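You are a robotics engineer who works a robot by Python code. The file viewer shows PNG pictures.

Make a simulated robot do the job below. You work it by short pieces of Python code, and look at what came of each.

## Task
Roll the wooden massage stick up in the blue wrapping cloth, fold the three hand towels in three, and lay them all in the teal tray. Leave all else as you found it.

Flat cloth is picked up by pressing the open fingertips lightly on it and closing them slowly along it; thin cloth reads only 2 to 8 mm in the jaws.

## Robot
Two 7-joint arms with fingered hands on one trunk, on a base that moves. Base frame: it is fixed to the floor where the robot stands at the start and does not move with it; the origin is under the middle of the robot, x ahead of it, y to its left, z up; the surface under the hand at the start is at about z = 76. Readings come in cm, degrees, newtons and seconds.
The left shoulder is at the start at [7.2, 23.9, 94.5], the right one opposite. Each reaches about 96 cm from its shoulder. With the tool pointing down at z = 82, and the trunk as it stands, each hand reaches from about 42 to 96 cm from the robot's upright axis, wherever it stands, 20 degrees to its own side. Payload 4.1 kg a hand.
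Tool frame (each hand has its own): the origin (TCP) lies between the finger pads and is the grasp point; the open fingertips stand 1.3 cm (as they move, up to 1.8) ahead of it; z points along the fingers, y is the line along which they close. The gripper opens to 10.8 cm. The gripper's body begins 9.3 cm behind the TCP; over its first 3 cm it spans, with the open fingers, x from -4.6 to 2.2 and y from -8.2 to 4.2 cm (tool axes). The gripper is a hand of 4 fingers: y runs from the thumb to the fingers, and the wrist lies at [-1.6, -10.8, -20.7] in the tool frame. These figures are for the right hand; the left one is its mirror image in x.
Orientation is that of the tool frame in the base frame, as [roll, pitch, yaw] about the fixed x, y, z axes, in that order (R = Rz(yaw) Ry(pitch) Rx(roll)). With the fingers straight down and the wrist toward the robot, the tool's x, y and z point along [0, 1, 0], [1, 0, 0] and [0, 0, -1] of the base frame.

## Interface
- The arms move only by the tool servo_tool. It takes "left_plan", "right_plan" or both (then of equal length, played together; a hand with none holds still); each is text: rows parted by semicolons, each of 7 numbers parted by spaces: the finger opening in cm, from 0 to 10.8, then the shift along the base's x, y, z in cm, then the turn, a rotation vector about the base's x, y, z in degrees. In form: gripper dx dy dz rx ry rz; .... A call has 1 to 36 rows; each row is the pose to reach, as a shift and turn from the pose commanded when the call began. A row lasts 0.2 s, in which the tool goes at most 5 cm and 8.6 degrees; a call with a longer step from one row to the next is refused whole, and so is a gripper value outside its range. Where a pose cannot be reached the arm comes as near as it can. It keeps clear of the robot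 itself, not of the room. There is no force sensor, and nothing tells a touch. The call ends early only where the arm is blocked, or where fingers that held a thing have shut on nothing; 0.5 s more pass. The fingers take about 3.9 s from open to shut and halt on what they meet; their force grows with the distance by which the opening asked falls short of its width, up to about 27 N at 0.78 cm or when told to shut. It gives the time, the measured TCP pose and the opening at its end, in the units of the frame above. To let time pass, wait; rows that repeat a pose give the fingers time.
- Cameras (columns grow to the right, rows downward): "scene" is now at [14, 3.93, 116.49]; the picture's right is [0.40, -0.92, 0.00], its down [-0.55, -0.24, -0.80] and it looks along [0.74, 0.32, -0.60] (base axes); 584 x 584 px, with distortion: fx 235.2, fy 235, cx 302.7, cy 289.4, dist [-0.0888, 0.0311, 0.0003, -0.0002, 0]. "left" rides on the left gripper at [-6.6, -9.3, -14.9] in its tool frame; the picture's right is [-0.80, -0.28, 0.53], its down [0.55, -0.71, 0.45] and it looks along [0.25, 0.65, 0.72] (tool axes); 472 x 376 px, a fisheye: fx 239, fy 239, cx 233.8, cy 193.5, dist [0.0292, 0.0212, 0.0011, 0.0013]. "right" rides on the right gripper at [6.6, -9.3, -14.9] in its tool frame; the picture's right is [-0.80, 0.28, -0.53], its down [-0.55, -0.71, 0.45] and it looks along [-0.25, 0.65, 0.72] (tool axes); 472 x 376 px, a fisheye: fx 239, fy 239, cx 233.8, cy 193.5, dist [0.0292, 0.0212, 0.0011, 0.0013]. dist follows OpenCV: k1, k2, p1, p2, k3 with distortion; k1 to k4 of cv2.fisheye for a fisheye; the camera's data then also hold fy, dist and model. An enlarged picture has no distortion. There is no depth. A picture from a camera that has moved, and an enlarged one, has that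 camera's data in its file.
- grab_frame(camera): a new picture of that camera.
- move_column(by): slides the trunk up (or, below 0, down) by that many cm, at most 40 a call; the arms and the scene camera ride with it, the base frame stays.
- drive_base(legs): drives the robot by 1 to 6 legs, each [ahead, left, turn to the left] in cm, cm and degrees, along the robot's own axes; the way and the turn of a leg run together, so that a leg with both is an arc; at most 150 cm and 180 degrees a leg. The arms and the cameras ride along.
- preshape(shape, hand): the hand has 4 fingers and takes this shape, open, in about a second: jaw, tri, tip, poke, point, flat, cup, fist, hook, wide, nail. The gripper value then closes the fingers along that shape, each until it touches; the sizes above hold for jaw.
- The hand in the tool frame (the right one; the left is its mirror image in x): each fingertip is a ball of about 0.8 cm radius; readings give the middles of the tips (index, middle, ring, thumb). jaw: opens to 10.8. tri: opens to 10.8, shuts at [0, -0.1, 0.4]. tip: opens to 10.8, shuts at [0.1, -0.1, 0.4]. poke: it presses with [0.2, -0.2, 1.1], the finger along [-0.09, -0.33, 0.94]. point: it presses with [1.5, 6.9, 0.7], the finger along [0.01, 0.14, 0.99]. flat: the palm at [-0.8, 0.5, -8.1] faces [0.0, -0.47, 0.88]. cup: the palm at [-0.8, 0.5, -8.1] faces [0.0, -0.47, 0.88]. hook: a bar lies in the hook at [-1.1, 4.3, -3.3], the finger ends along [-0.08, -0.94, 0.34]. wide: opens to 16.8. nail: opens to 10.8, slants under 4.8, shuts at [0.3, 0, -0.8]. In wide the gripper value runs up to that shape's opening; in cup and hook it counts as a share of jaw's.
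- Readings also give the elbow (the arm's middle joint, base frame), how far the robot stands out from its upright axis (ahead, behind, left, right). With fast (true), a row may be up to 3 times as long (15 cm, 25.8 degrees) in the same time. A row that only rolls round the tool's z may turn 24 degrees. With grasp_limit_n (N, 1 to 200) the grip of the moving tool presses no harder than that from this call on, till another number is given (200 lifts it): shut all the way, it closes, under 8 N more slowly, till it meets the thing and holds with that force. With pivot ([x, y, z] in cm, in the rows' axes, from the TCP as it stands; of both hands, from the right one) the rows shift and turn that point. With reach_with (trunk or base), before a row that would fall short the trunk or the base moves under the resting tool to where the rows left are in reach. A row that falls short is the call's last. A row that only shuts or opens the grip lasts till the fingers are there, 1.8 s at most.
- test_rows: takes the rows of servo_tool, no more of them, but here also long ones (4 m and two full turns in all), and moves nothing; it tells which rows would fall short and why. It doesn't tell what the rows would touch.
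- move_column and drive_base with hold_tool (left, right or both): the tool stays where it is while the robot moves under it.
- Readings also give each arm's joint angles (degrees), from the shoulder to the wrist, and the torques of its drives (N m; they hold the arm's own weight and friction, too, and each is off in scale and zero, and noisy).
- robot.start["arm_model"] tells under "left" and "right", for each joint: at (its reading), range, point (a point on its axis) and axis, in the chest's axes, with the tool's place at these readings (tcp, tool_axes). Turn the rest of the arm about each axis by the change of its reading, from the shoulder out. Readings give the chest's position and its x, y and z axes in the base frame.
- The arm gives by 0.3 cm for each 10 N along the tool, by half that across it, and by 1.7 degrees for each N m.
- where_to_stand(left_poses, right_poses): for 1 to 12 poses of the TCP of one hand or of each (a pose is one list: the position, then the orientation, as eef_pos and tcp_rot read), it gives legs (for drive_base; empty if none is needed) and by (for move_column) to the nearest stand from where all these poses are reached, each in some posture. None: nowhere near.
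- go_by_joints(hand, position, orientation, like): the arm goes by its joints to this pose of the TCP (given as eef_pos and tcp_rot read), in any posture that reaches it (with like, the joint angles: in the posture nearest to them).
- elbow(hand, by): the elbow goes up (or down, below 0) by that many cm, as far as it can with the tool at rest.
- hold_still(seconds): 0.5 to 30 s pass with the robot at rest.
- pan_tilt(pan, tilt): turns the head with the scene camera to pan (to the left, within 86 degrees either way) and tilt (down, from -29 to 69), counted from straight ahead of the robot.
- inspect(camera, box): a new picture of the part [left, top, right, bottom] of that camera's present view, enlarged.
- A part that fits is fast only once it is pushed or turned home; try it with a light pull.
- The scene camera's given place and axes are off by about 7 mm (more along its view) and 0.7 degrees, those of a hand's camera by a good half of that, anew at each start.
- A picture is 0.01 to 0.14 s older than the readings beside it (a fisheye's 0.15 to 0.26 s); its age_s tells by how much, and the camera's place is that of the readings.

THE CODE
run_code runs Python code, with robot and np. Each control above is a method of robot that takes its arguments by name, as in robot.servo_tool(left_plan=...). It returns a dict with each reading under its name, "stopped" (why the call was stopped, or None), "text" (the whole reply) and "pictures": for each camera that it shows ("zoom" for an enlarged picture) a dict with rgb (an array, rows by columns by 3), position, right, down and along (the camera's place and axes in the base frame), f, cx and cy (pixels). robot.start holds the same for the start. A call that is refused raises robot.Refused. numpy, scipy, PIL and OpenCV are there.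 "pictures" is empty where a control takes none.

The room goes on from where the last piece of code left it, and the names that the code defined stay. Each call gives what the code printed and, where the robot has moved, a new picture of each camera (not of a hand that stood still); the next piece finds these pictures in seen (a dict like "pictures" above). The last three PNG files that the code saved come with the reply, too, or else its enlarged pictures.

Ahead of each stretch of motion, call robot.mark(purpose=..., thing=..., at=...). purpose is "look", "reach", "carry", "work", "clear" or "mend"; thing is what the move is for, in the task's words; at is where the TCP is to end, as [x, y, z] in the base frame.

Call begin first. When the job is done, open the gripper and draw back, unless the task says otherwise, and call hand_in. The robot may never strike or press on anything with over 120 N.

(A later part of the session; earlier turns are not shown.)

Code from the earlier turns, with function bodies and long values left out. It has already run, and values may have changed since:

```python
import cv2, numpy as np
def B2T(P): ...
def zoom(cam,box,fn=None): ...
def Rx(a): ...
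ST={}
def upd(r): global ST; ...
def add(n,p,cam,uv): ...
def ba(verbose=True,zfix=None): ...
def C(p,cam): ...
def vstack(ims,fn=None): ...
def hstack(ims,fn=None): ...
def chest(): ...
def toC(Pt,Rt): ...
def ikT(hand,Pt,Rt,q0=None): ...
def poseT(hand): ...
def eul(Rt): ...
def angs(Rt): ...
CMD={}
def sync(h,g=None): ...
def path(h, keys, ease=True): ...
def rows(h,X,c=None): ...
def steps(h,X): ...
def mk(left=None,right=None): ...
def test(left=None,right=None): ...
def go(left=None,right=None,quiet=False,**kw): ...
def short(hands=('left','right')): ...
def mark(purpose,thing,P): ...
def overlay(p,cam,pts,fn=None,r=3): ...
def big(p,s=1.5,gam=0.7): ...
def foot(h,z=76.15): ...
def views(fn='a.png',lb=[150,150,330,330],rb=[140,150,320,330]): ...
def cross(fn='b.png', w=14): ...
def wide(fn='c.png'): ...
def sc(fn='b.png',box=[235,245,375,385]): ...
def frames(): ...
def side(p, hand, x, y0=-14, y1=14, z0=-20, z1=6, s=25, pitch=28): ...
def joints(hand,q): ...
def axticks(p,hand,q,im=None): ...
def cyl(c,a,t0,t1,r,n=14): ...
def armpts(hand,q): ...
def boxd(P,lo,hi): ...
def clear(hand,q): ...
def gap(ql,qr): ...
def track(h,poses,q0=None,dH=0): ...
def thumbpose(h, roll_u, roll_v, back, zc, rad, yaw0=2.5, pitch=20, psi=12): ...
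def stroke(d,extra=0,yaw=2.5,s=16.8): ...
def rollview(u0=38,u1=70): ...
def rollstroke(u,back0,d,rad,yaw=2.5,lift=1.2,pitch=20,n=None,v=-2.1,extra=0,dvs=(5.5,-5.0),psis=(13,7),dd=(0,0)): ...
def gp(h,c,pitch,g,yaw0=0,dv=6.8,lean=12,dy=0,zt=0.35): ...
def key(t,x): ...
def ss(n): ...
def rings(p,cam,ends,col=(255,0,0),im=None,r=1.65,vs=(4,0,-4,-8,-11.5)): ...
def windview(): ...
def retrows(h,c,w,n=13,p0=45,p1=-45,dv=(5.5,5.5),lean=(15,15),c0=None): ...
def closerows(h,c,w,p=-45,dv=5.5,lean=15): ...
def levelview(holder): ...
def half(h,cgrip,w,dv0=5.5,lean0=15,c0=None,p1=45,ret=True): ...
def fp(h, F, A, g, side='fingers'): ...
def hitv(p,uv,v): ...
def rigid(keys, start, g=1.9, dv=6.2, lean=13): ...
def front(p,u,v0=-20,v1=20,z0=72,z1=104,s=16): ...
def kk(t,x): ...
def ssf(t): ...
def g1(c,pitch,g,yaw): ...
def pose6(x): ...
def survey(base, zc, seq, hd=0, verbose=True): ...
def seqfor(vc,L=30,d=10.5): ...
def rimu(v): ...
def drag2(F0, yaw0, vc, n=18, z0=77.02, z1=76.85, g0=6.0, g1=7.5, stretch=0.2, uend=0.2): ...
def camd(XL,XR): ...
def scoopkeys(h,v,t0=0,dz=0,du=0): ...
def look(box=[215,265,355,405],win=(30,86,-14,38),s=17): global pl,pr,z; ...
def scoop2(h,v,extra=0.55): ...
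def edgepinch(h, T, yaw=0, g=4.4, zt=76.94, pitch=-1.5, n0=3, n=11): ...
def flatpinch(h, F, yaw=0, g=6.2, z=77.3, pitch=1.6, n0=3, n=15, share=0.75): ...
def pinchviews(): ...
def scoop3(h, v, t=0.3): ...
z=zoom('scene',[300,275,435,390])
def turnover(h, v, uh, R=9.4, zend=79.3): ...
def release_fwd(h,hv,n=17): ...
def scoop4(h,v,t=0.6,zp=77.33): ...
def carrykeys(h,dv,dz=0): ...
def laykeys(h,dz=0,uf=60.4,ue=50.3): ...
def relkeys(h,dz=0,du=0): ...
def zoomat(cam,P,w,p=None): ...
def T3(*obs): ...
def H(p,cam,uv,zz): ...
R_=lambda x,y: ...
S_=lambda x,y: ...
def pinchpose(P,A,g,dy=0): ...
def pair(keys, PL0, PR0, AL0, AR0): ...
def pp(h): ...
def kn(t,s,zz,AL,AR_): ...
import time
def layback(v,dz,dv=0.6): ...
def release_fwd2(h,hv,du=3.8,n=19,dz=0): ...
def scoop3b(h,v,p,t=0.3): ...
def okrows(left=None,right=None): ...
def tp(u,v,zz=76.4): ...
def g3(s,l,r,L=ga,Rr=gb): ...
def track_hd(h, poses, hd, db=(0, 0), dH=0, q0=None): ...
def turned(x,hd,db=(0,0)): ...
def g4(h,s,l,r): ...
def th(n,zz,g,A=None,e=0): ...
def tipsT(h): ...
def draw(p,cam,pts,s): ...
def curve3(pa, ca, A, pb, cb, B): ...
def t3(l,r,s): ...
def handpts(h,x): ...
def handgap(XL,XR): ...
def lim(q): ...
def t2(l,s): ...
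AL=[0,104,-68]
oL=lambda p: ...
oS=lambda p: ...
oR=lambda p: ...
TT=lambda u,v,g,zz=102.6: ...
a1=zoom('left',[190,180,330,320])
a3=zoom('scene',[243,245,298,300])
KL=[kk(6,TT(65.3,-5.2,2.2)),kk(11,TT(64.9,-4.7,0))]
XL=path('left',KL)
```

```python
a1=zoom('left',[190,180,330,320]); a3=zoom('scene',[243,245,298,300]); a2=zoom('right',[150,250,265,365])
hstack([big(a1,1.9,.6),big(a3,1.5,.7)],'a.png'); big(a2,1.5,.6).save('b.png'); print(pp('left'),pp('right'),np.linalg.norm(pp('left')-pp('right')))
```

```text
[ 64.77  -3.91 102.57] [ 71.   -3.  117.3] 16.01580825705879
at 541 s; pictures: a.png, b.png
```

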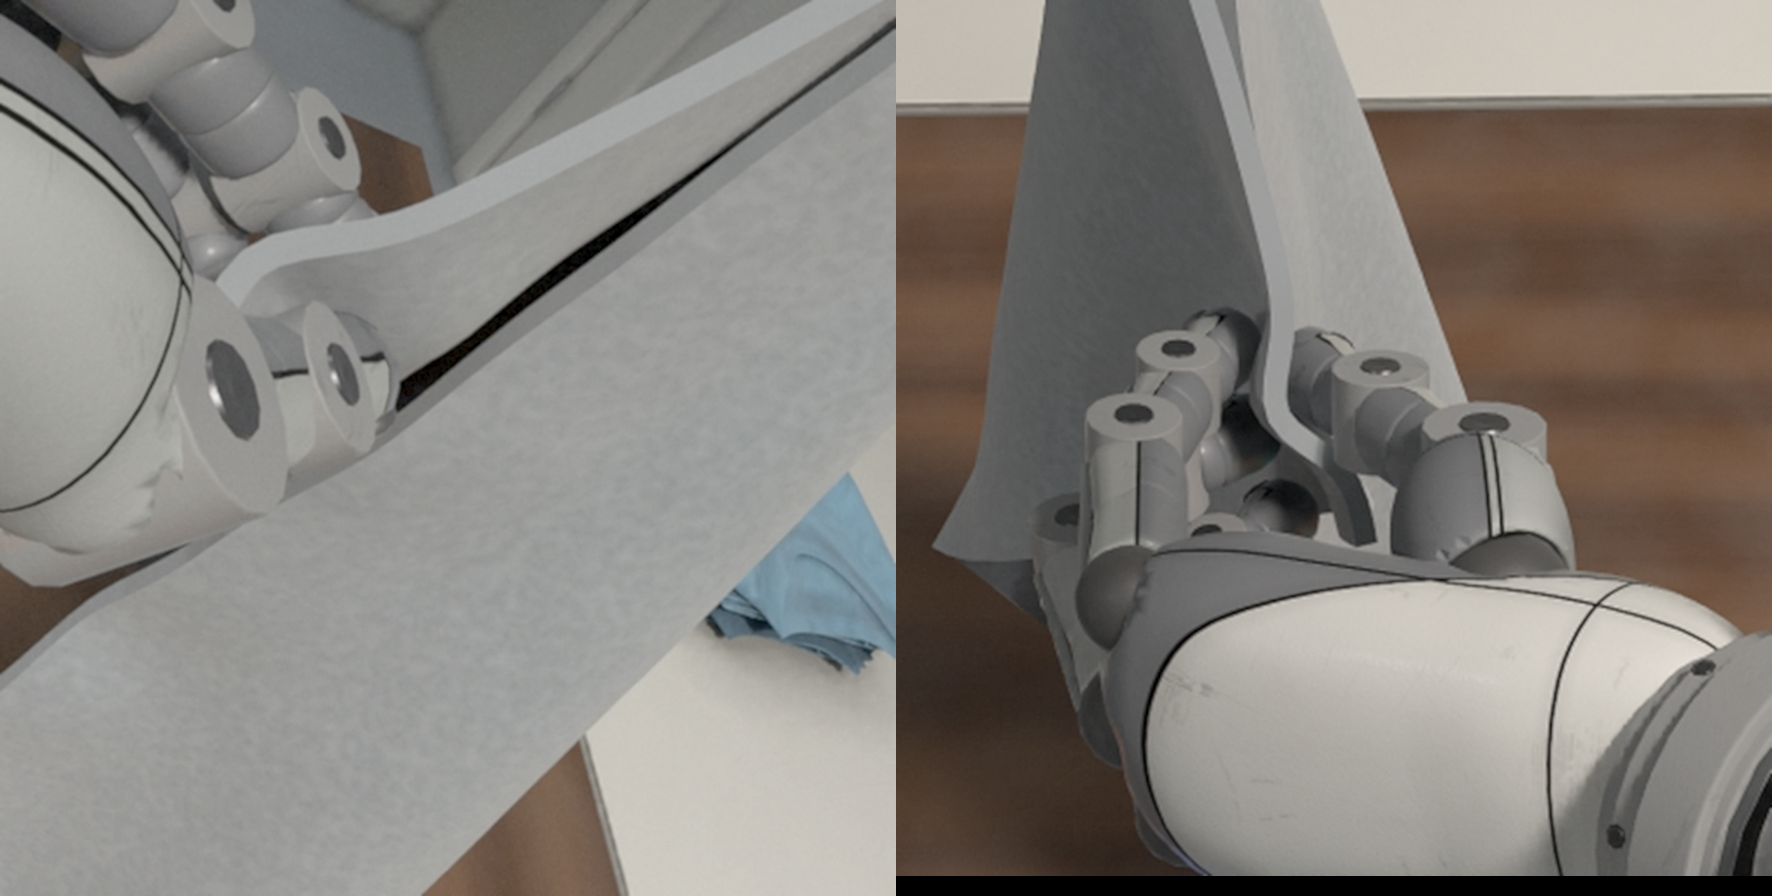

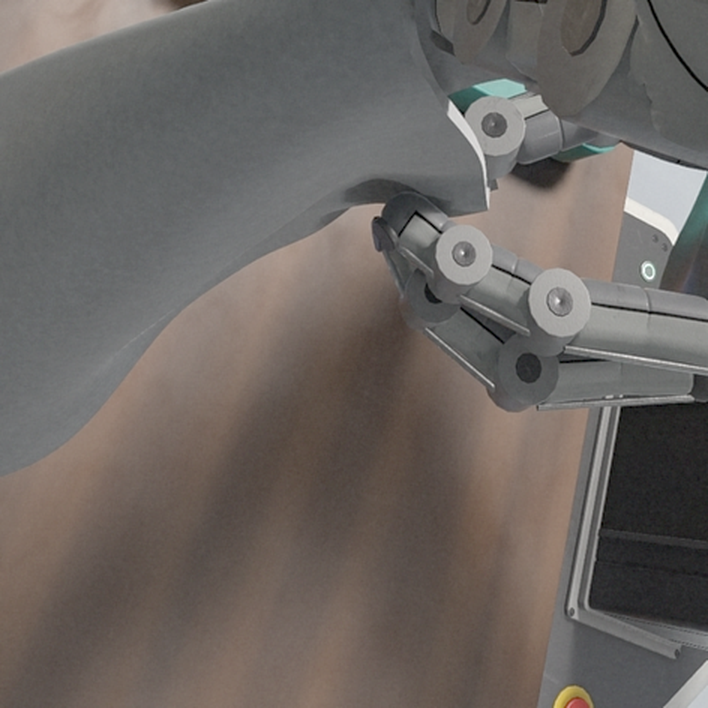

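```python
PL0,PR0=pp('left'),pp('right'); AL0,AR0=CMD['left'][3:6].copy(),CMD['right'][3:6].copy()
keys=[(7,[63.5,3.5,105.5],[3,65,-55],[70.5,-4.5,117.5],[6,-58,2]),(14,[66,8.5,112],[10,28,-32],[70,-6.3,118.2],[13,-25,5]),(21,[69,10.7,119],[20,0,-4],[69,-7.5,119],[20,0,4])]
XL,XR,Y=pair(keys,PL0,PR0,AL0,AR0)
print(np.linalg.norm(Y[:,:3]-Y[:,6:9],axis=1).round(1)); print(camd(XL,XR)); print(handgap(XL,XR))
for h,x in (('left',XL),('right',XR)):
    tr=track(h,[(y[:3],y[3:6]) for y in x]); print(h,tr[6][0].round(),tr[13][0].round(),tr[-1][0].round(),max(np.max(t[1]) for t in tr))
test(XL,XR)
```

```text
[15.9 15.8 15.7 15.6 15.7 15.9 16.  16.1 16.1 16.1 16.2 16.3 16.4 16.5 16.7 16.9 17.1 17.4 17.8 18.  18.2]
[35.5 34.5 33.  31.1 28.9 26.6 24.3 22.  19.4 16.7 14.1 11.7  9.5  7.7  6.1  4.9  4.4  4.6  5.4  6.1  6.6]
[13.3 13.1 13.  12.9 12.9 11.8 11.  10.3  8.7  7.   5.6  4.7  4.2  3.3  1.7  0.5 -0.   0.2  1.   1.7  2.2]
left [  9.  27. -47. 123. -37. -88. 136.] [ 21.  54. -41. 135.   6. -80. 107.] [ 37.  67. -46. 134.  19. -73.  77.] 0.00014245493877716319
right [ 108.    8.  -99.   83.   86. -100.  151.] [ 110.   20. -107.  108.   61.  -87.  144.] [ 109.   29. -114.  120.   35.  -76.  137.] 0.00011708935178479685
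rows 21 {'left': (np.float64(1.44), np.float64(6.78)), 'right': (np.float64(0.32), np.float64(6.05))}
every row is in reach
left fingertips at the last pose, as now bent (base frame): [[61.9, 33.4, 119.2], [61.2, 35.1, 119.2], [60.1, 36.6, 119.2], [60.2, 33.6, 118.9]]
right fingertips at the last pose, as now bent (base frame): [[67.6, 17.9, 119.3], [68.4, 16.2, 119.2], [68.5, 14.4, 119.3], [66.5, 16.7, 118.8]]
at 541 s; pictures: scene
```

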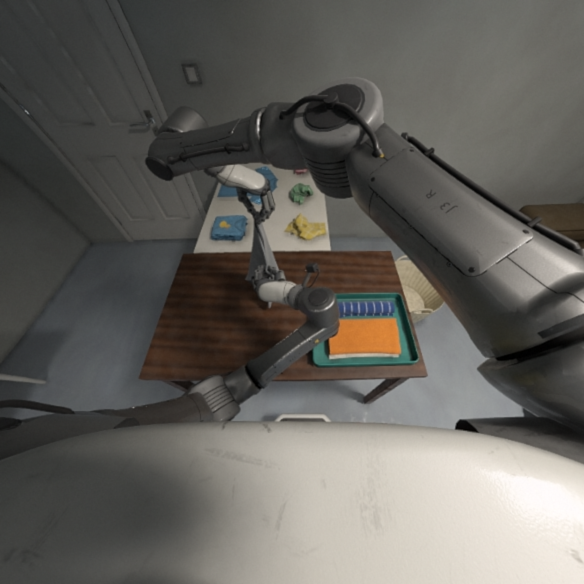

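```python
keys=[(7,[63.5,3.8,105.5],[3,62,-55],[70.5,-4.5,117.5],[6,-56,6]),(14,[66,8.8,112],[10,22,-34],[70,-6.3,118.2],[13,-20,15]),(21,[69,10.7,119],[20,0,-6],[69,-7.5,119],[20,0,6])]
XL,XR,Y=pair(keys,PL0,PR0,AL0,AR0)
print(np.linalg.norm(Y[:,:3]-Y[:,6:9],axis=1).round(1)); print(camd(XL,XR)); hg=handgap(XL,XR); print(hg)
if hg.min()>2 and okrows(XL,XR):
    mark('work','grey hand towel',XL[-1,:3]); go(XL,XR)
```

```text
[15.9 15.8 15.7 15.7 15.8 16.  16.2 16.3 16.3 16.4 16.5 16.6 16.7 16.8 16.9 17.1 17.3 17.5 17.8 18.1 18.2]
[35.5 34.4 32.7 30.6 28.2 25.6 23.2 20.7 18.  15.3 13.  11.1  9.9  9.2  8.5  7.9  7.6  7.4  7.4  7.5  7.4]
[13.3 13.1 13.  13.  12.6 11.5 10.8  9.7  8.1  7.   6.7  6.7  5.5  4.8  4.1  3.5  3.2  3.   3.   3.1  3. ]
t 546.0 left P [ 68.79  10.84 119.31] A [20.1 -0.1 -5.9] err [-0.09  0.1  -0.02] w 0.21 cmd 0.0 q [ 36  67 -45 135  20 -72  79] tq [15.13 10.9   7.76  2.47 -1.89  0.55  0.05]
     tool tips [[-0.83, 0.71, 0.39], [1.03, 0.7, 0.35], [2.71, 0.36, -0.03], [-0.1, -0.83, 0.18]] tip z [118.47 118.32 118.38 118.07]
t 546.0 right P [ 68.8   -7.53 119.35] A [19.9 -0.1  5.9] err [-0.08  0.01  0.02] w 0.21 cmd 0.0 q [ 113   29 -118  121   34  -73  143] tq [20.18  7.32  7.72 -1.96 -0.95 -0.65  0.06]
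     tool tips [[0.91, 0.77, 0.41], [-1.11, 0.78, 0.3], [-2.67, 0.48, 0.01], [0.07, -0.7, 0.18]] tip z [118.52 118.42 118.43 118.15]
at 546 s; pictures: scene, right, left
```

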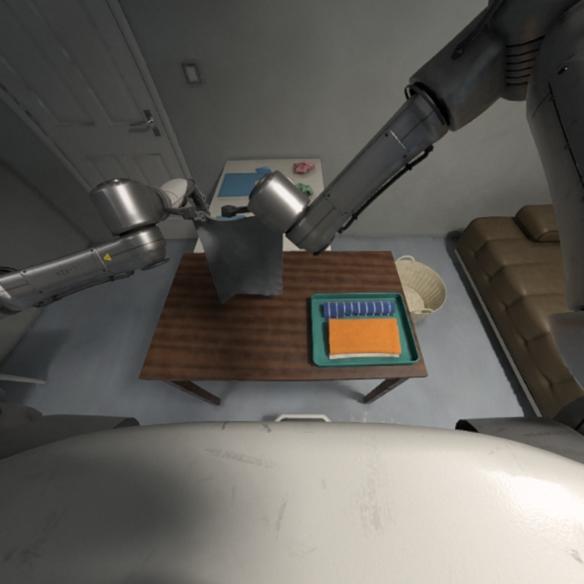

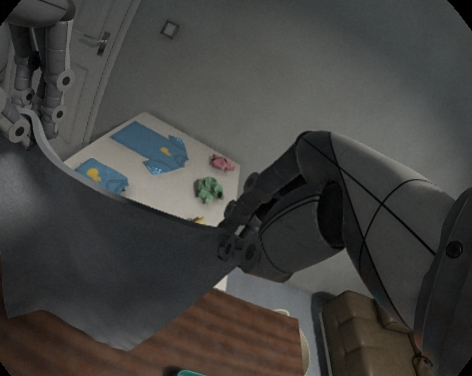

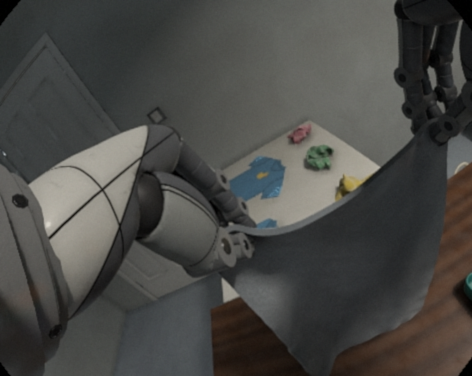

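```python
time.sleep(1.0); look([190,200,330,340],(40,100,-25,30),12); big(z,1.6,.8).save('c.png'); pinchviews()
```

```text
at 549 s; pictures: b.png, c.png, a.png
```

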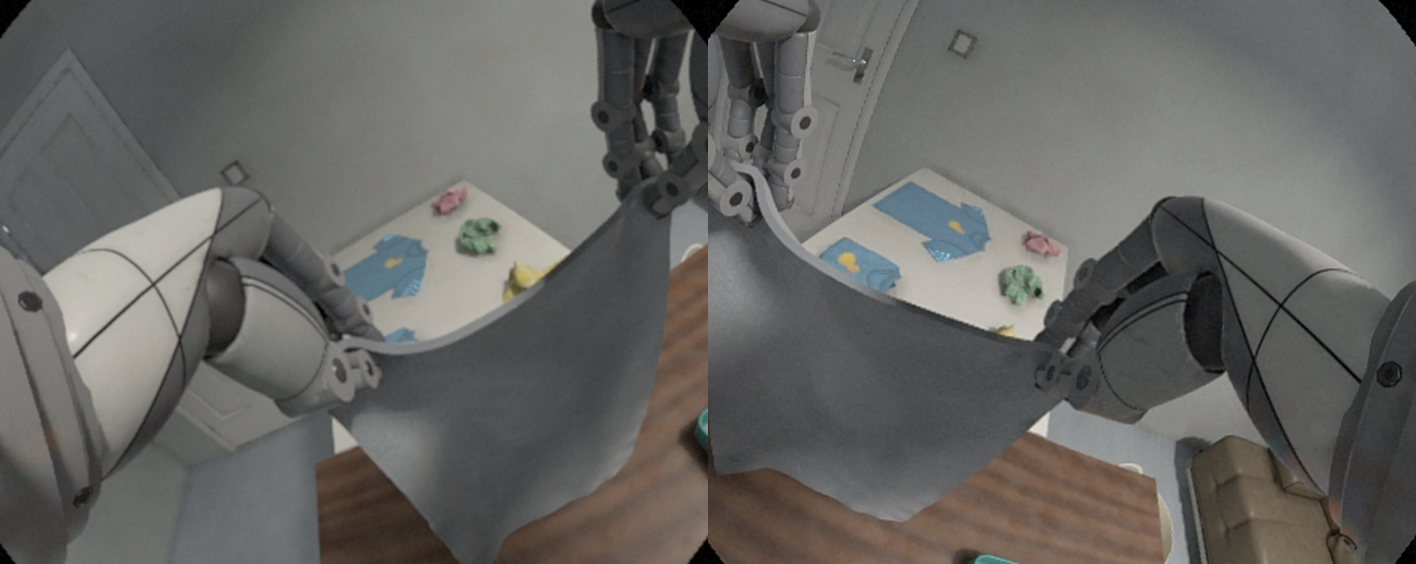

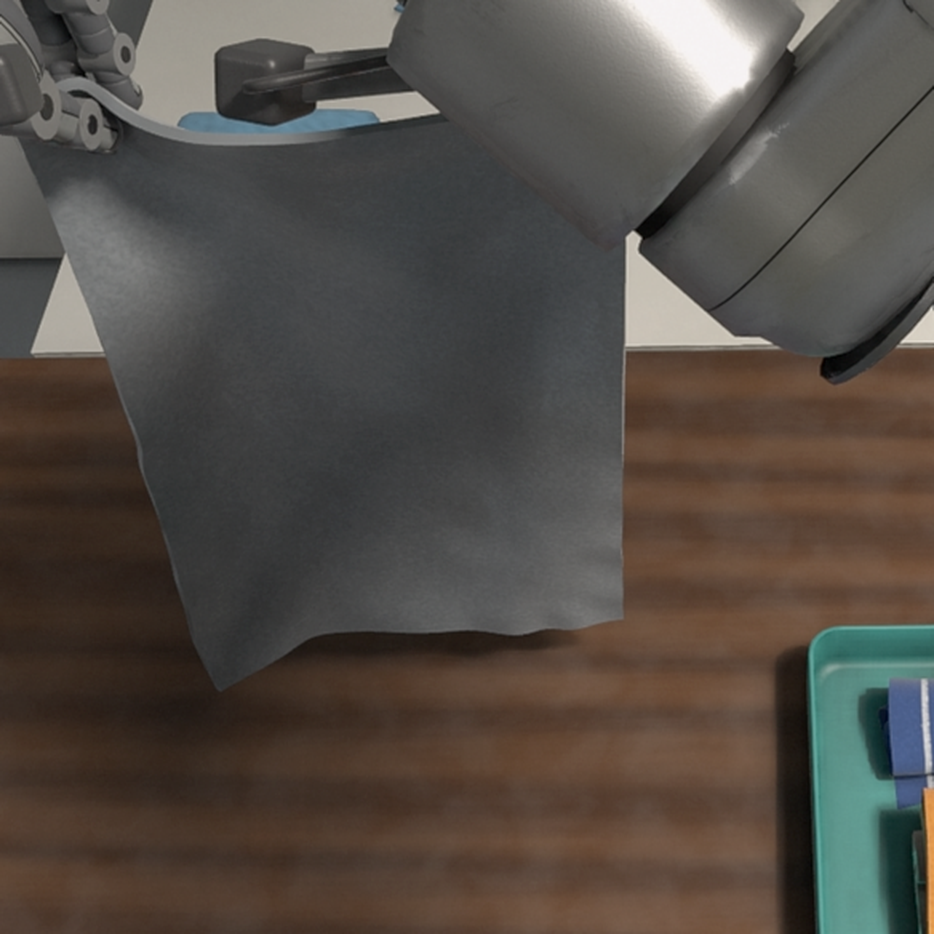

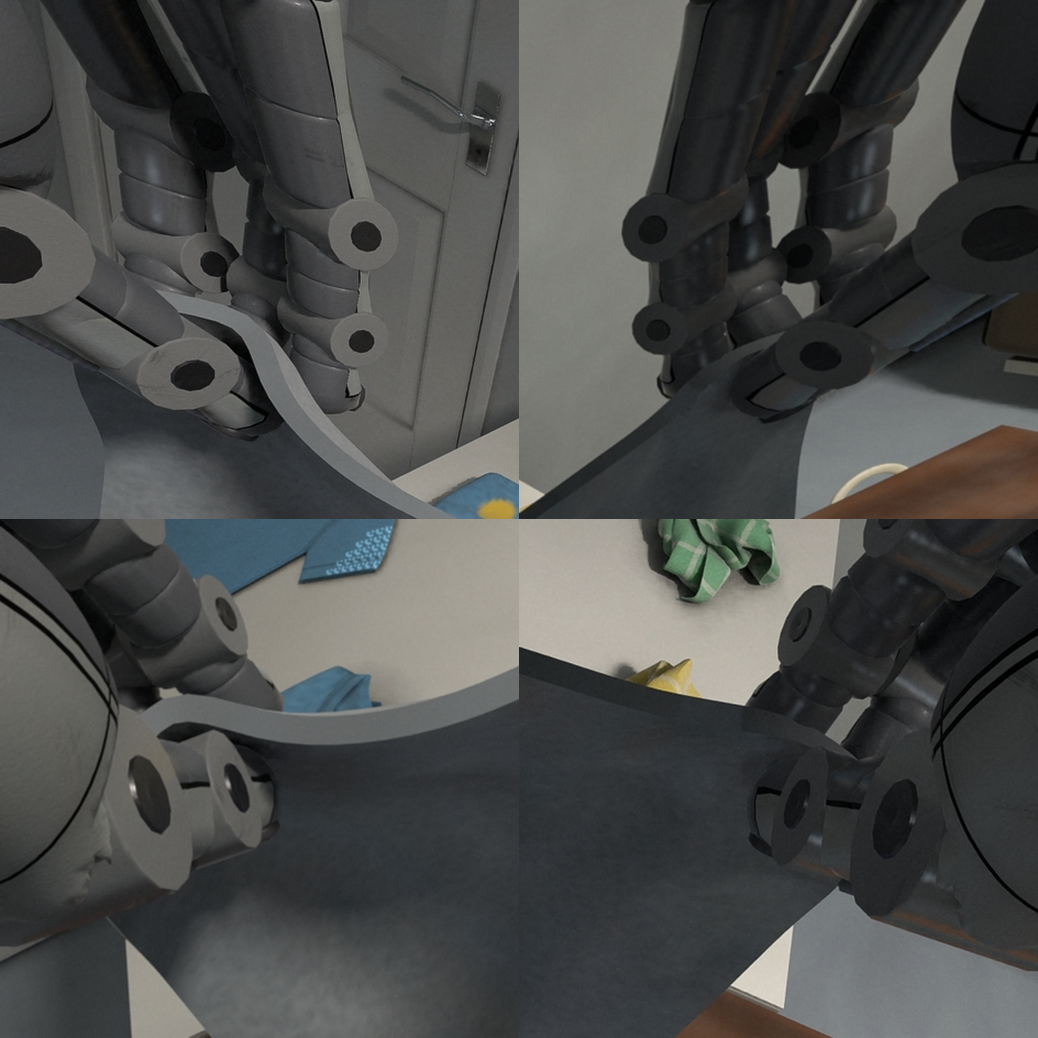

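```python
a3=zoom('scene',[200,210,300,310]); a2=zoom('right',[0,250,150,376]); a1=zoom('left',[290,260,440,376])
hstack([big(a1,1.3,.6),big(a2,1.3,.6),big(a3,1.05,.7)],'a.png')
```

```text
at 549 s; pictures: a.png
```

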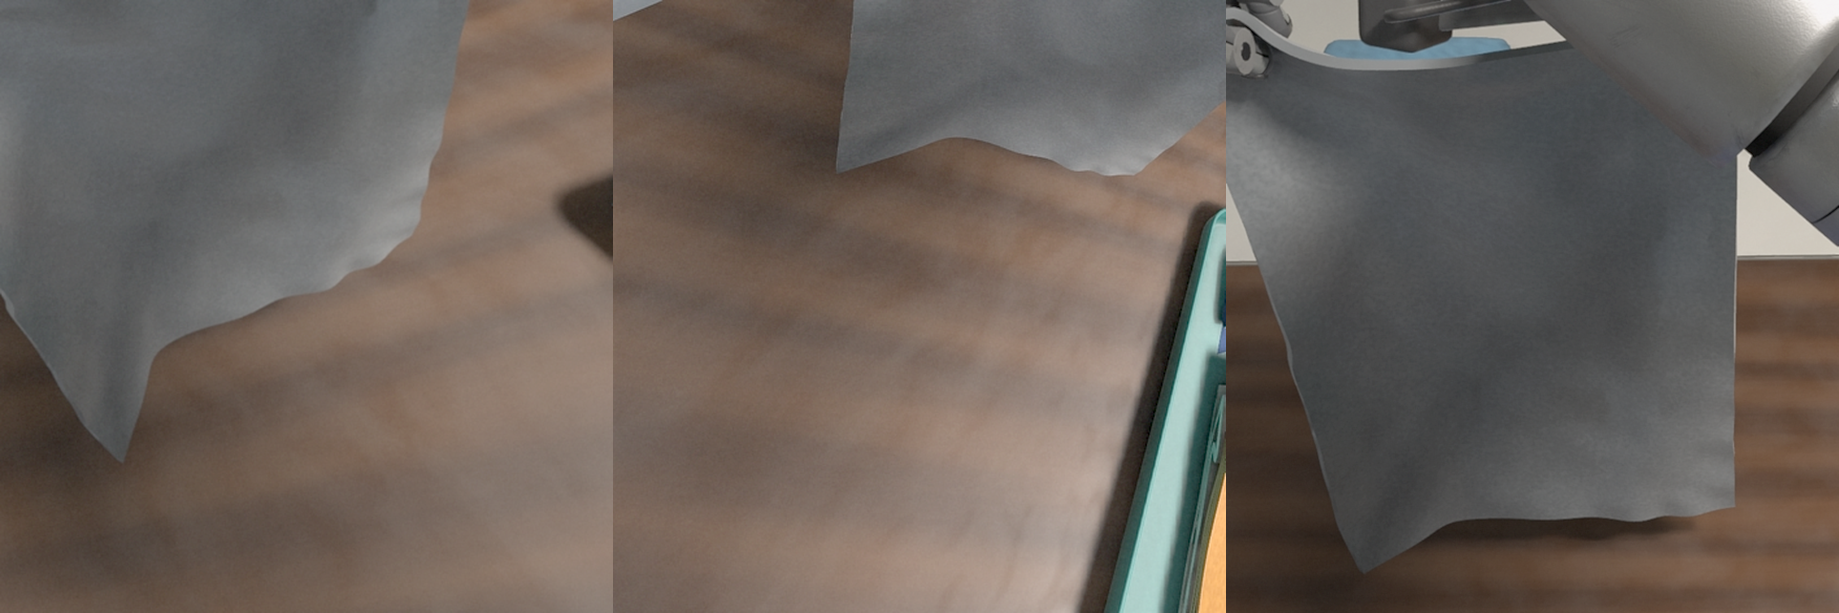

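```python
print('left corner',t3((122,462),(836,172),(1364,573)),t3((122,462),(836,172),None))
print('right corner',t3((414,235),(1137,174),(1735,507)),t3((414,235),(1137,174),None))
print('bend',t3((162,345),(955,138),(1450,522)))
print(pp('left'),pp('right'))
zz=zoom('right',[140,335,200,376]); big(zz,2,.7).save('b.png')
```

```text
left corner (array([64.1, 15.4, 83.2]), [0.1, 0.07, 0.12]) (array([64.1, 15.5, 83.2]), [0.06, 0.06])
right corner (array([70.6, -7.1, 81. ]), [0.14, 0.22, 0.11]) (array([71. , -7.4, 79.8]), [0.15, 0.15])
bend (array([68.6, 10.6, 82.4]), [0.25, 0.1, 0.33])
[ 69.   10.7 119. ] [ 69.   -7.5 119. ]
at 549 s; pictures: b.png
```

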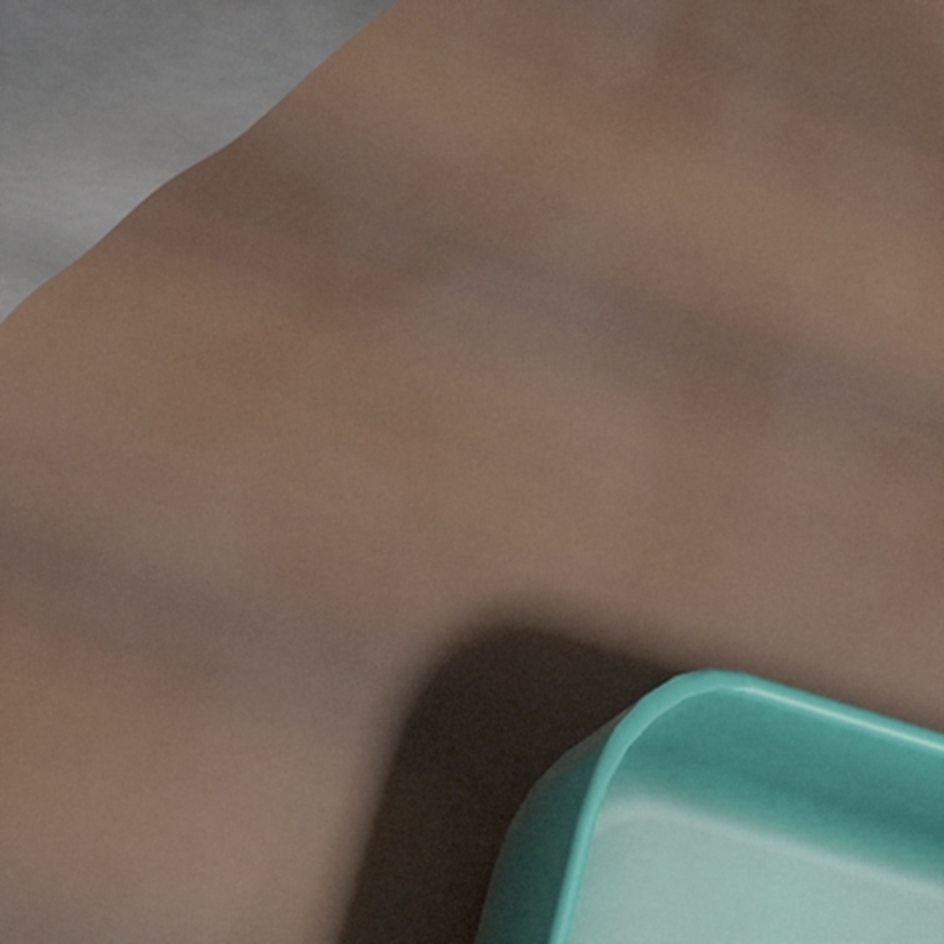

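```python
def layback2(v,dz,dv,ln):
    return [(3,[70,v+dv*.3,116.1+dz],[20,0,ln],0),(5,[65.0,v+dv*.4,113.4+dz],[20,0,ln],0),(7,[58.8,v+dv*.5,110.0+dz],[19,0,ln],0),(11,[48,v+dv*.8,101.5+dz],[20,0,ln],0),(16,[39.3,v+dv,93.6+dz],[25,0,ln],0)]
KL=layback2(11.1,-1.8,-0.6,-3); KR=layback2(-7.6,0,-0.6,3)
XL,XR=path('left',KL),path('right',KR)
test(XL,XR); print(camd(XL,XR))
for h,x in (('left',XL),('right',XR)):
    tr=track(h,[(y[:3],y[3:6]) for y in x]); print(h,[t[0].round() for t in tr[3::4]],max(np.max(t[1]) for t in tr))
print(B2T(np.array(ST['right_elbow'])))
```

```text
rows 16 {'left': (np.float64(3.63), np.float64(1.34)), 'right': (np.float64(3.63), np.float64(1.34))}
every row is in reach
left fingertips at the last pose, as now bent (base frame): [[34.2, 23.1, 91.8], [33.4, 24.7, 91.7], [32.4, 26.1, 91.7], [32.5, 23.2, 91.2]]
right fingertips at the last pose, as now bent (base frame): [[40.2, 7.1, 93.6], [40.8, 5.3, 93.6], [40.9, 3.5, 93.6], [39.1, 5.8, 93.1]]
[7.2 6.9 6.9 6.9 6.9 6.9 6.9 6.9 6.9 6.9 6.9 6.9 6.8 6.8 6.8 6.8]
left [array([ 31.,  63., -49., 131.,   9., -70.,  78.]), array([  54.,   77., -106.,  141.,  -19.,  -72.,  118.]), array([  41.,   70., -118.,  137.,  -42.,  -83.,  126.]), array([  30.,   63., -121.,  127.,  -56.,  -91.,  131.])] 0.030381484767025114
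right [array([ 109.,   25., -121.,  119.,   32.,  -75.,  144.]), array([ 103.,   15., -123.,  131.,   30.,  -94.,  158.]), array([  90.,    0., -130.,  131.,   28., -112.,  169.]), array([  81.,   -7., -136.,  123.,   24., -112.,  169.])] 4.212686137363086
[ 51.55 -38.48 155.3 ]
at 549 s; pictures: scene
```

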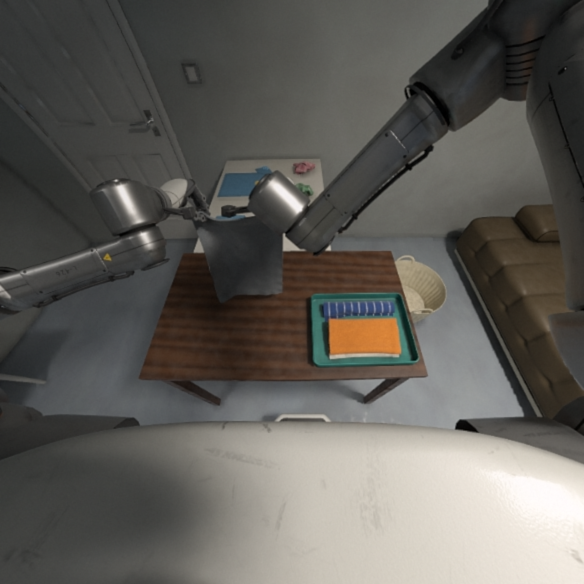

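```python
mark('work','grey hand towel',CMD['right'][:3])
r=robot.elbow(hand='right',by=-32); upd(r); print(r['text'][:200],ST['right_joint angles'],B2T(np.array(ST['right_elbow'])))
def layback2(v,dz,dv,ln):
    return [(3,[71,v+dv*.3,116.1+dz],[20,0,ln],0),(5,[66.0,v+dv*.4,113.4+dz],[19,0,ln],0),(7,[59.8,v+dv*.5,109.8+dz],[17,0,ln],0),(11,[49,v+dv*.8,101.3+dz],[18,0,ln],0),(16,[39.3,v+dv,93.4+dz],[25,0,ln],0)]
KL=layback2(11.4,-1.8,0,-2); KR=layback2(-7.4,0,0,2)
XL,XR=path('left',KL),path('right',KR)
test(XL,XR); print(camd(XL,XR))
for h,x in (('left',XL),('right',XR)):
    tr=track(h,[(y[:3],y[3:6]) for y in x]); print(h,[t[0].round() for t in tr[3::4]],max(np.max(t[1]) for t in tr))
```

```text
time: 550.4
left_eef_pos: [60.76, 34.02, 119.28]
left_tcp_rot: [159.9, 6.1, 110.3]
left_width: 0.16
left_shape: jaw
left_fingertips: [[-0.83, 0.71, 0.39], [0.98, 0.63, 0.28], [2.76, 0.18, 0.01], [-0.1 [63.7, 21.8, -67.5, 116.5, 10.7, -102.0, 91.1] [ 50.84 -43.01 124.19]
rows 16 {'left': (np.float64(3.66), np.float64(1.83)), 'right': (np.float64(3.66), np.float64(1.83))}
every row is in reach
left fingertips at the last pose, as now bent (base frame): [[33.9, 23.9, 91.5], [33.1, 25.5, 91.5], [32.1, 27.0, 91.6], [32.2, 24.0, 91.0]]
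right fingertips at the last pose, as now bent (base frame): [[39.9, 7.8, 93.4], [40.5, 6.0, 93.4], [40.7, 4.2, 93.5], [38.8, 6.6, 92.9]]
[7.1 6.7 6.6 6.6 6.6 6.6 6.7 6.7 6.7 6.7 6.6 6.6 6.6 6.6 6.5 6.5]
left [array([ 32.,  63., -50., 130.,  10., -69.,  77.]), array([ 15.,  66., -54., 140.,  -7., -71.,  83.]), array([ -5.,  63., -59., 137., -35., -64.,  90.]), array([-18.,  60., -61., 125., -62., -57., 107.])] 0.0002471026453655965
right [array([ 62.,  21., -72., 112.,   8., -99.,  91.]), array([  53.,   17.,  -83.,  123.,   -2., -111.,   98.]), array([  33.,   12.,  -93.,  119.,  -26., -112.,   94.]), array([  26.,   10., -105.,  111.,  -40., -112.,  102.])] 0.001425817696508135
at 551 s; pictures: scene
```

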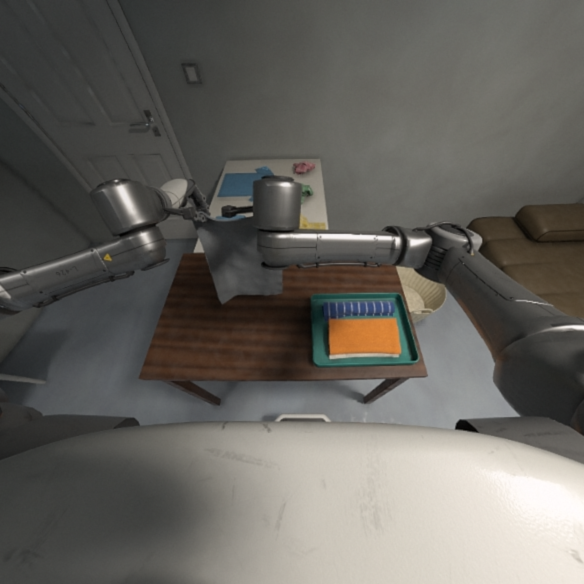

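```python
def layback3(v,dz,ln):
    return [(3,[74,v,115.6+dz],[20,0,ln],0),(5,[69.3,v,113.3+dz],[19,0,ln],0),(7,[63,v,111.4+dz],[17,0,ln],0),(9,[57,v,107.6+dz],[16,0,ln],0),(12,[49,v,101+dz],[18,0,ln],0),(17,[39.3,v,93.4+dz],[25,0,ln],0)]
KL=layback3(11.4,-1.8,-2); KR=layback3(-7.4,0,2)
XL,XR=path('left',KL),path('right',KR)
for h,x in (('left',XL),('right',XR)):
    tr=track(h,[(y[:3],y[3:6]) for y in x]); print(h,max(t[0][3] for t in tr).round(),max(np.max(t[1]) for t in tr))
if okrows(XL,XR):
    mark('work','grey hand towel',XR[-1,:3]); go(XL,XR)
```

```text
left 141.0 0.0002400424052338234
right 122.0 0.0014431135951079243
t 554.9 left P [39.19 11.41 91.55] A [24.7  0.1 -2. ] err [-0.11  0.01 -0.05] w 0.0 cmd 0.0 q [-19  59 -60 125 -62 -57 106] tq [-0.55 10.1   2.26  8.76 -1.2  -0.07  0.  ]
     tool tips [[-0.83, 0.65, 0.44], [1.05, 0.51, 0.39], [2.69, 0.03, -0.06], [-0.09, -0.8, 0.32]] tip z [90.65 90.57 90.72 90.13]
t 554.9 right P [39.22 -7.36 93.42] A [25.   0.2  2.1] err [-0.08  0.04  0.02] w 0.21 cmd 0.0 q [  24   11 -104  111  -42 -110  100] tq [ 8.32 -3.8   3.83  8.51 -1.35 -0.19  0.07]
     tool tips [[0.91, 0.77, 0.41], [-1.11, 0.78, 0.3], [-2.67, 0.48, 0.01], [0.07, -0.7, 0.18]] tip z [92.61 92.64 92.72 92.16]
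at 555 s; pictures: scene, right, left
```

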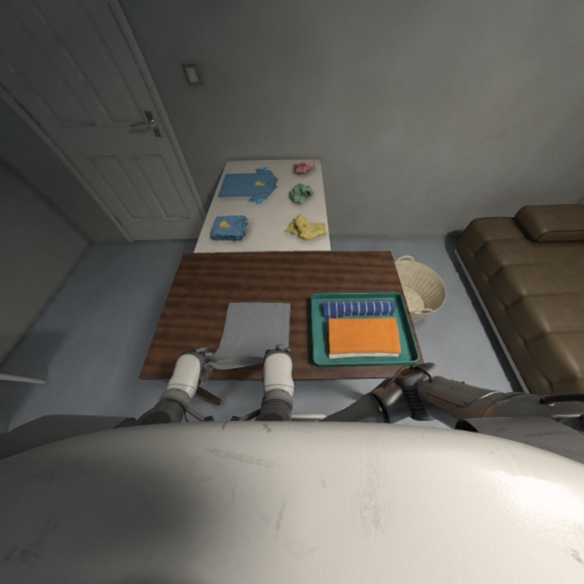

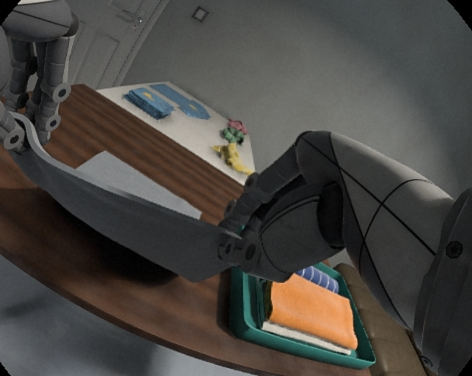

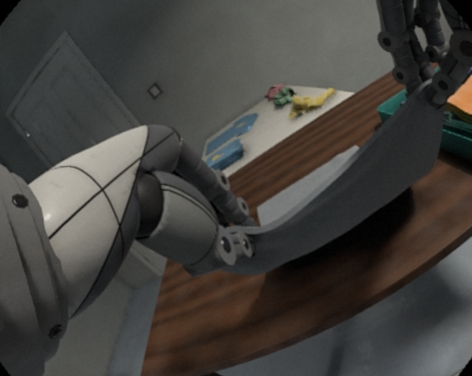

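```python
look([200,260,340,400],(34,84,-22,34),16); pinchviews()
```

```text
at 555 s; pictures: b.png, c.png, a.png
```

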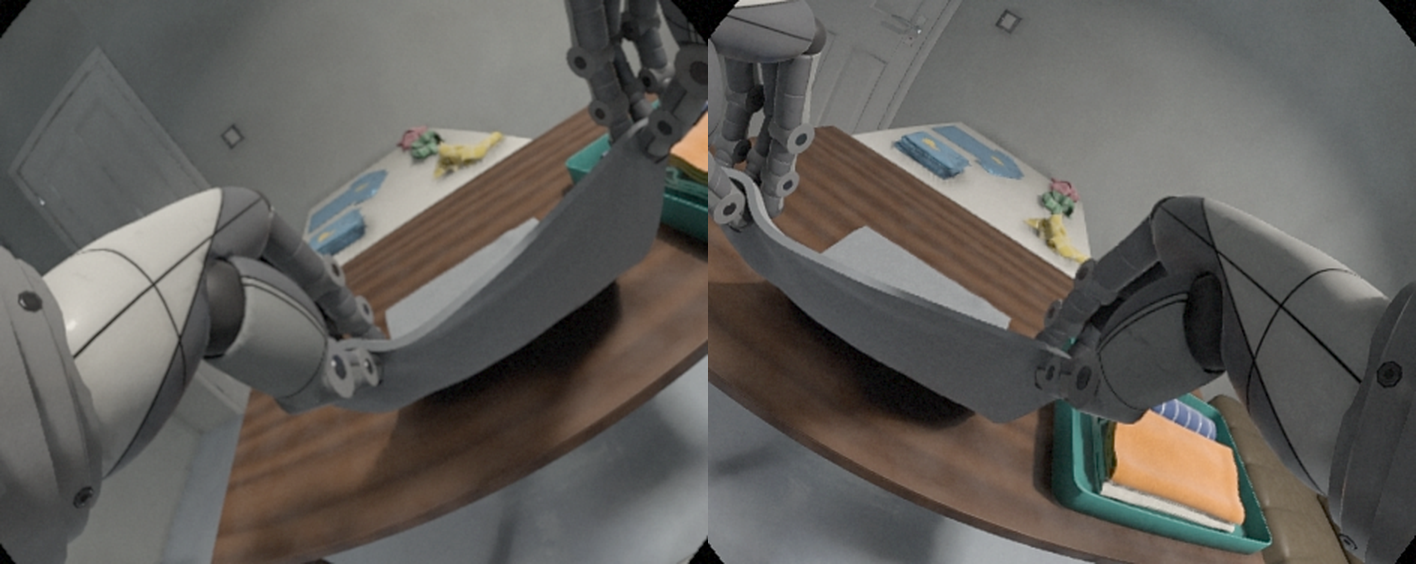

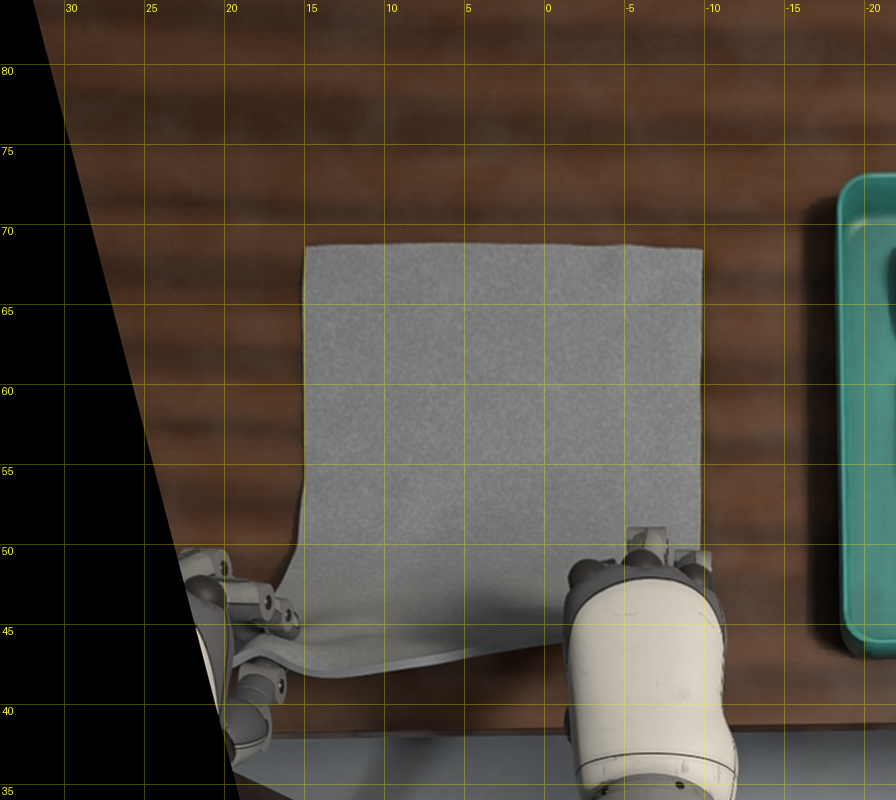

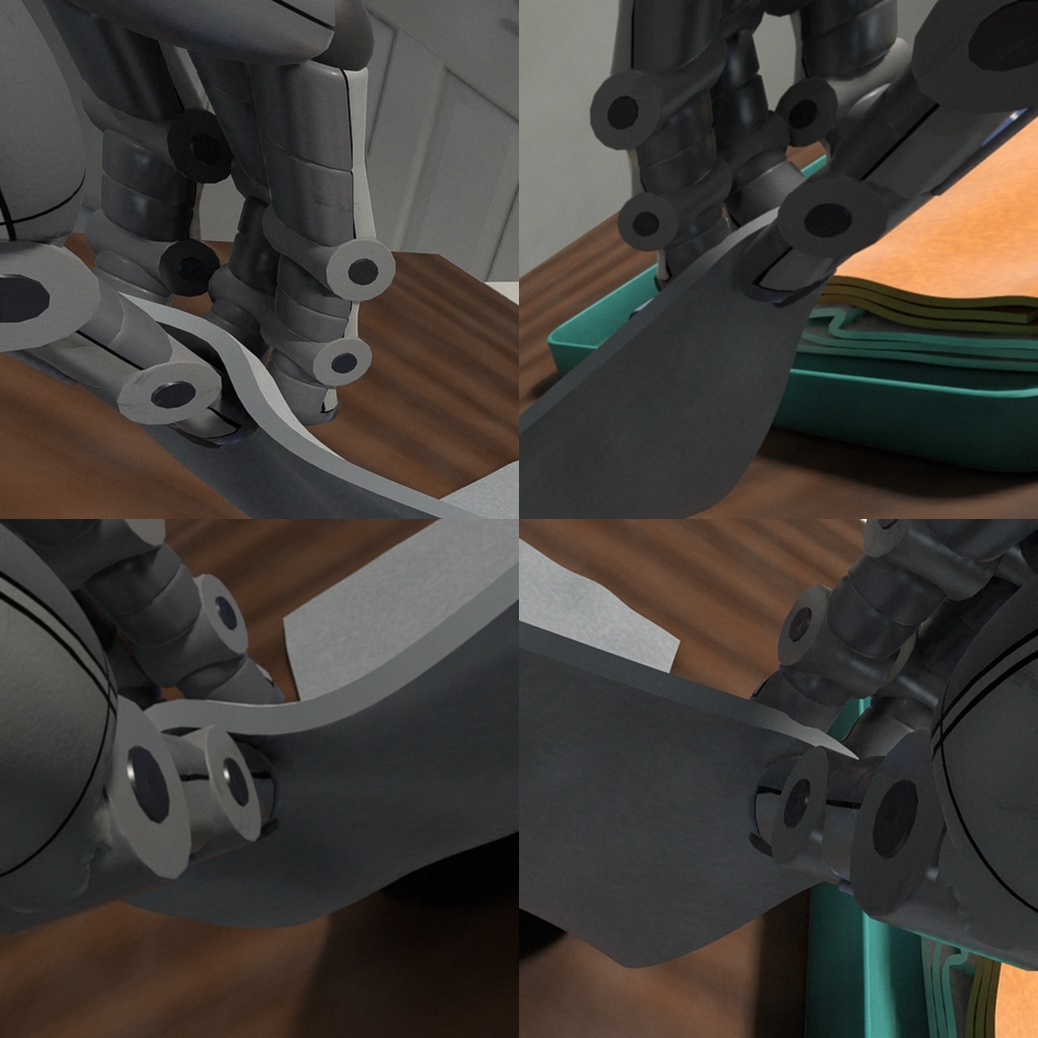

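```python
KR=[(3,[43.6,-7.4,89.2],[8,0,1],0),(7,[48.8,-7.5,84.4],[-15,0,1],0),(11,[51.4,-7.55,78.6],[-33,0,1],0)]
KL=[(3,[43.0,11.5,87.5],[8,0,-1],0),(7,[47.5,11.6,83.2],[-15,0,-1],0),(11,[49.8,11.65,78.6],[-33,0,-1],0)]
XL,XR=path('left',KL),path('right',KR)
print(camd(XL,XR))
if okrows(XL,XR):
    mark('work','grey hand towel',KR[-1][1]); go(XL,XR)
```

```text
[6.5 6.4 6.4 6.5 6.6 6.7 6.7 6.7 6.8 6.8 6.8]
t 557.7 left P [49.66 11.68 78.59] A [-32.9   0.2  -1.3] err [-0.14  0.03 -0.01] w 0.0 cmd 0.0 q [ 25  52 -69 107  40 -66  64] tq [12.95 10.36  5.71  5.56 -1.17  0.2   0.01]
     tool tips [[-0.9, 0.63, 0.52], [1.01, 0.48, 0.26], [2.61, 0.01, -0.05], [-0.19, -0.89, 0.26]] tip z [77.03 77.29 77.77 78.06]
t 557.7 right P [51.35 -7.55 78.68] A [-32.9  -0.    1.2] err [-0.05 -0.    0.08] w 0.09 cmd 0.0 q [ 32   8 -69  84  28 -84  74] tq [16.1  -4.15  5.44  7.35 -1.    0.26  0.09]
     tool tips [[0.91, 0.77, 0.41], [-1.04, 0.74, 0.23], [-2.63, 0.24, -0.1], [0.0, -0.72, 0.31]] tip z [77.14 77.26 77.78 78.01]
at 558 s; pictures: scene, right, left
```

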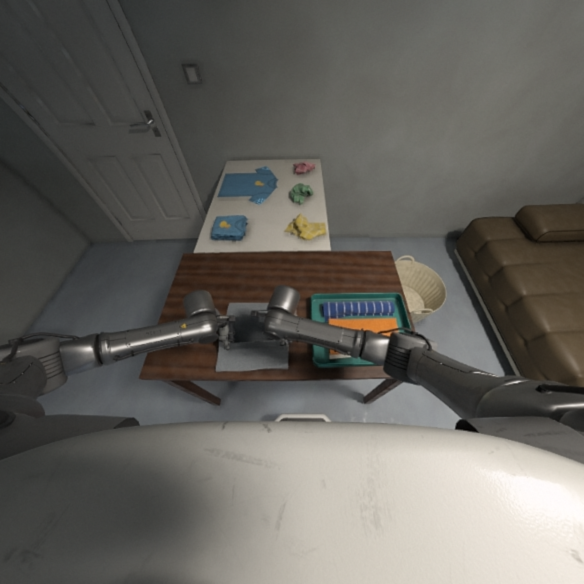

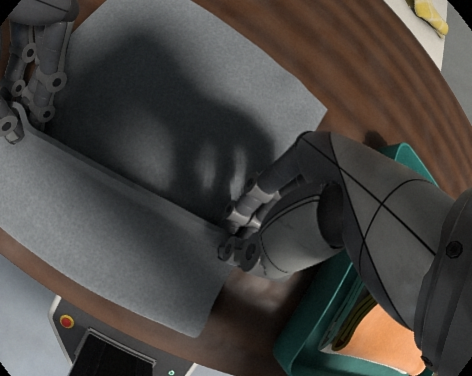

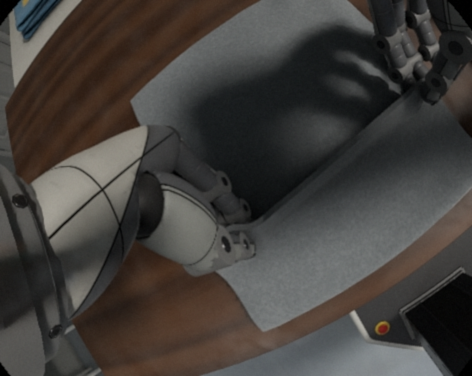

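```python
look([210,280,330,400],(34,74,-18,24),20); zz=zoom('right',[300,230,450,376]); big(zz,2,.7).save('a.png')
```

```text
at 558 s; pictures: b.png, c.png, a.png
```

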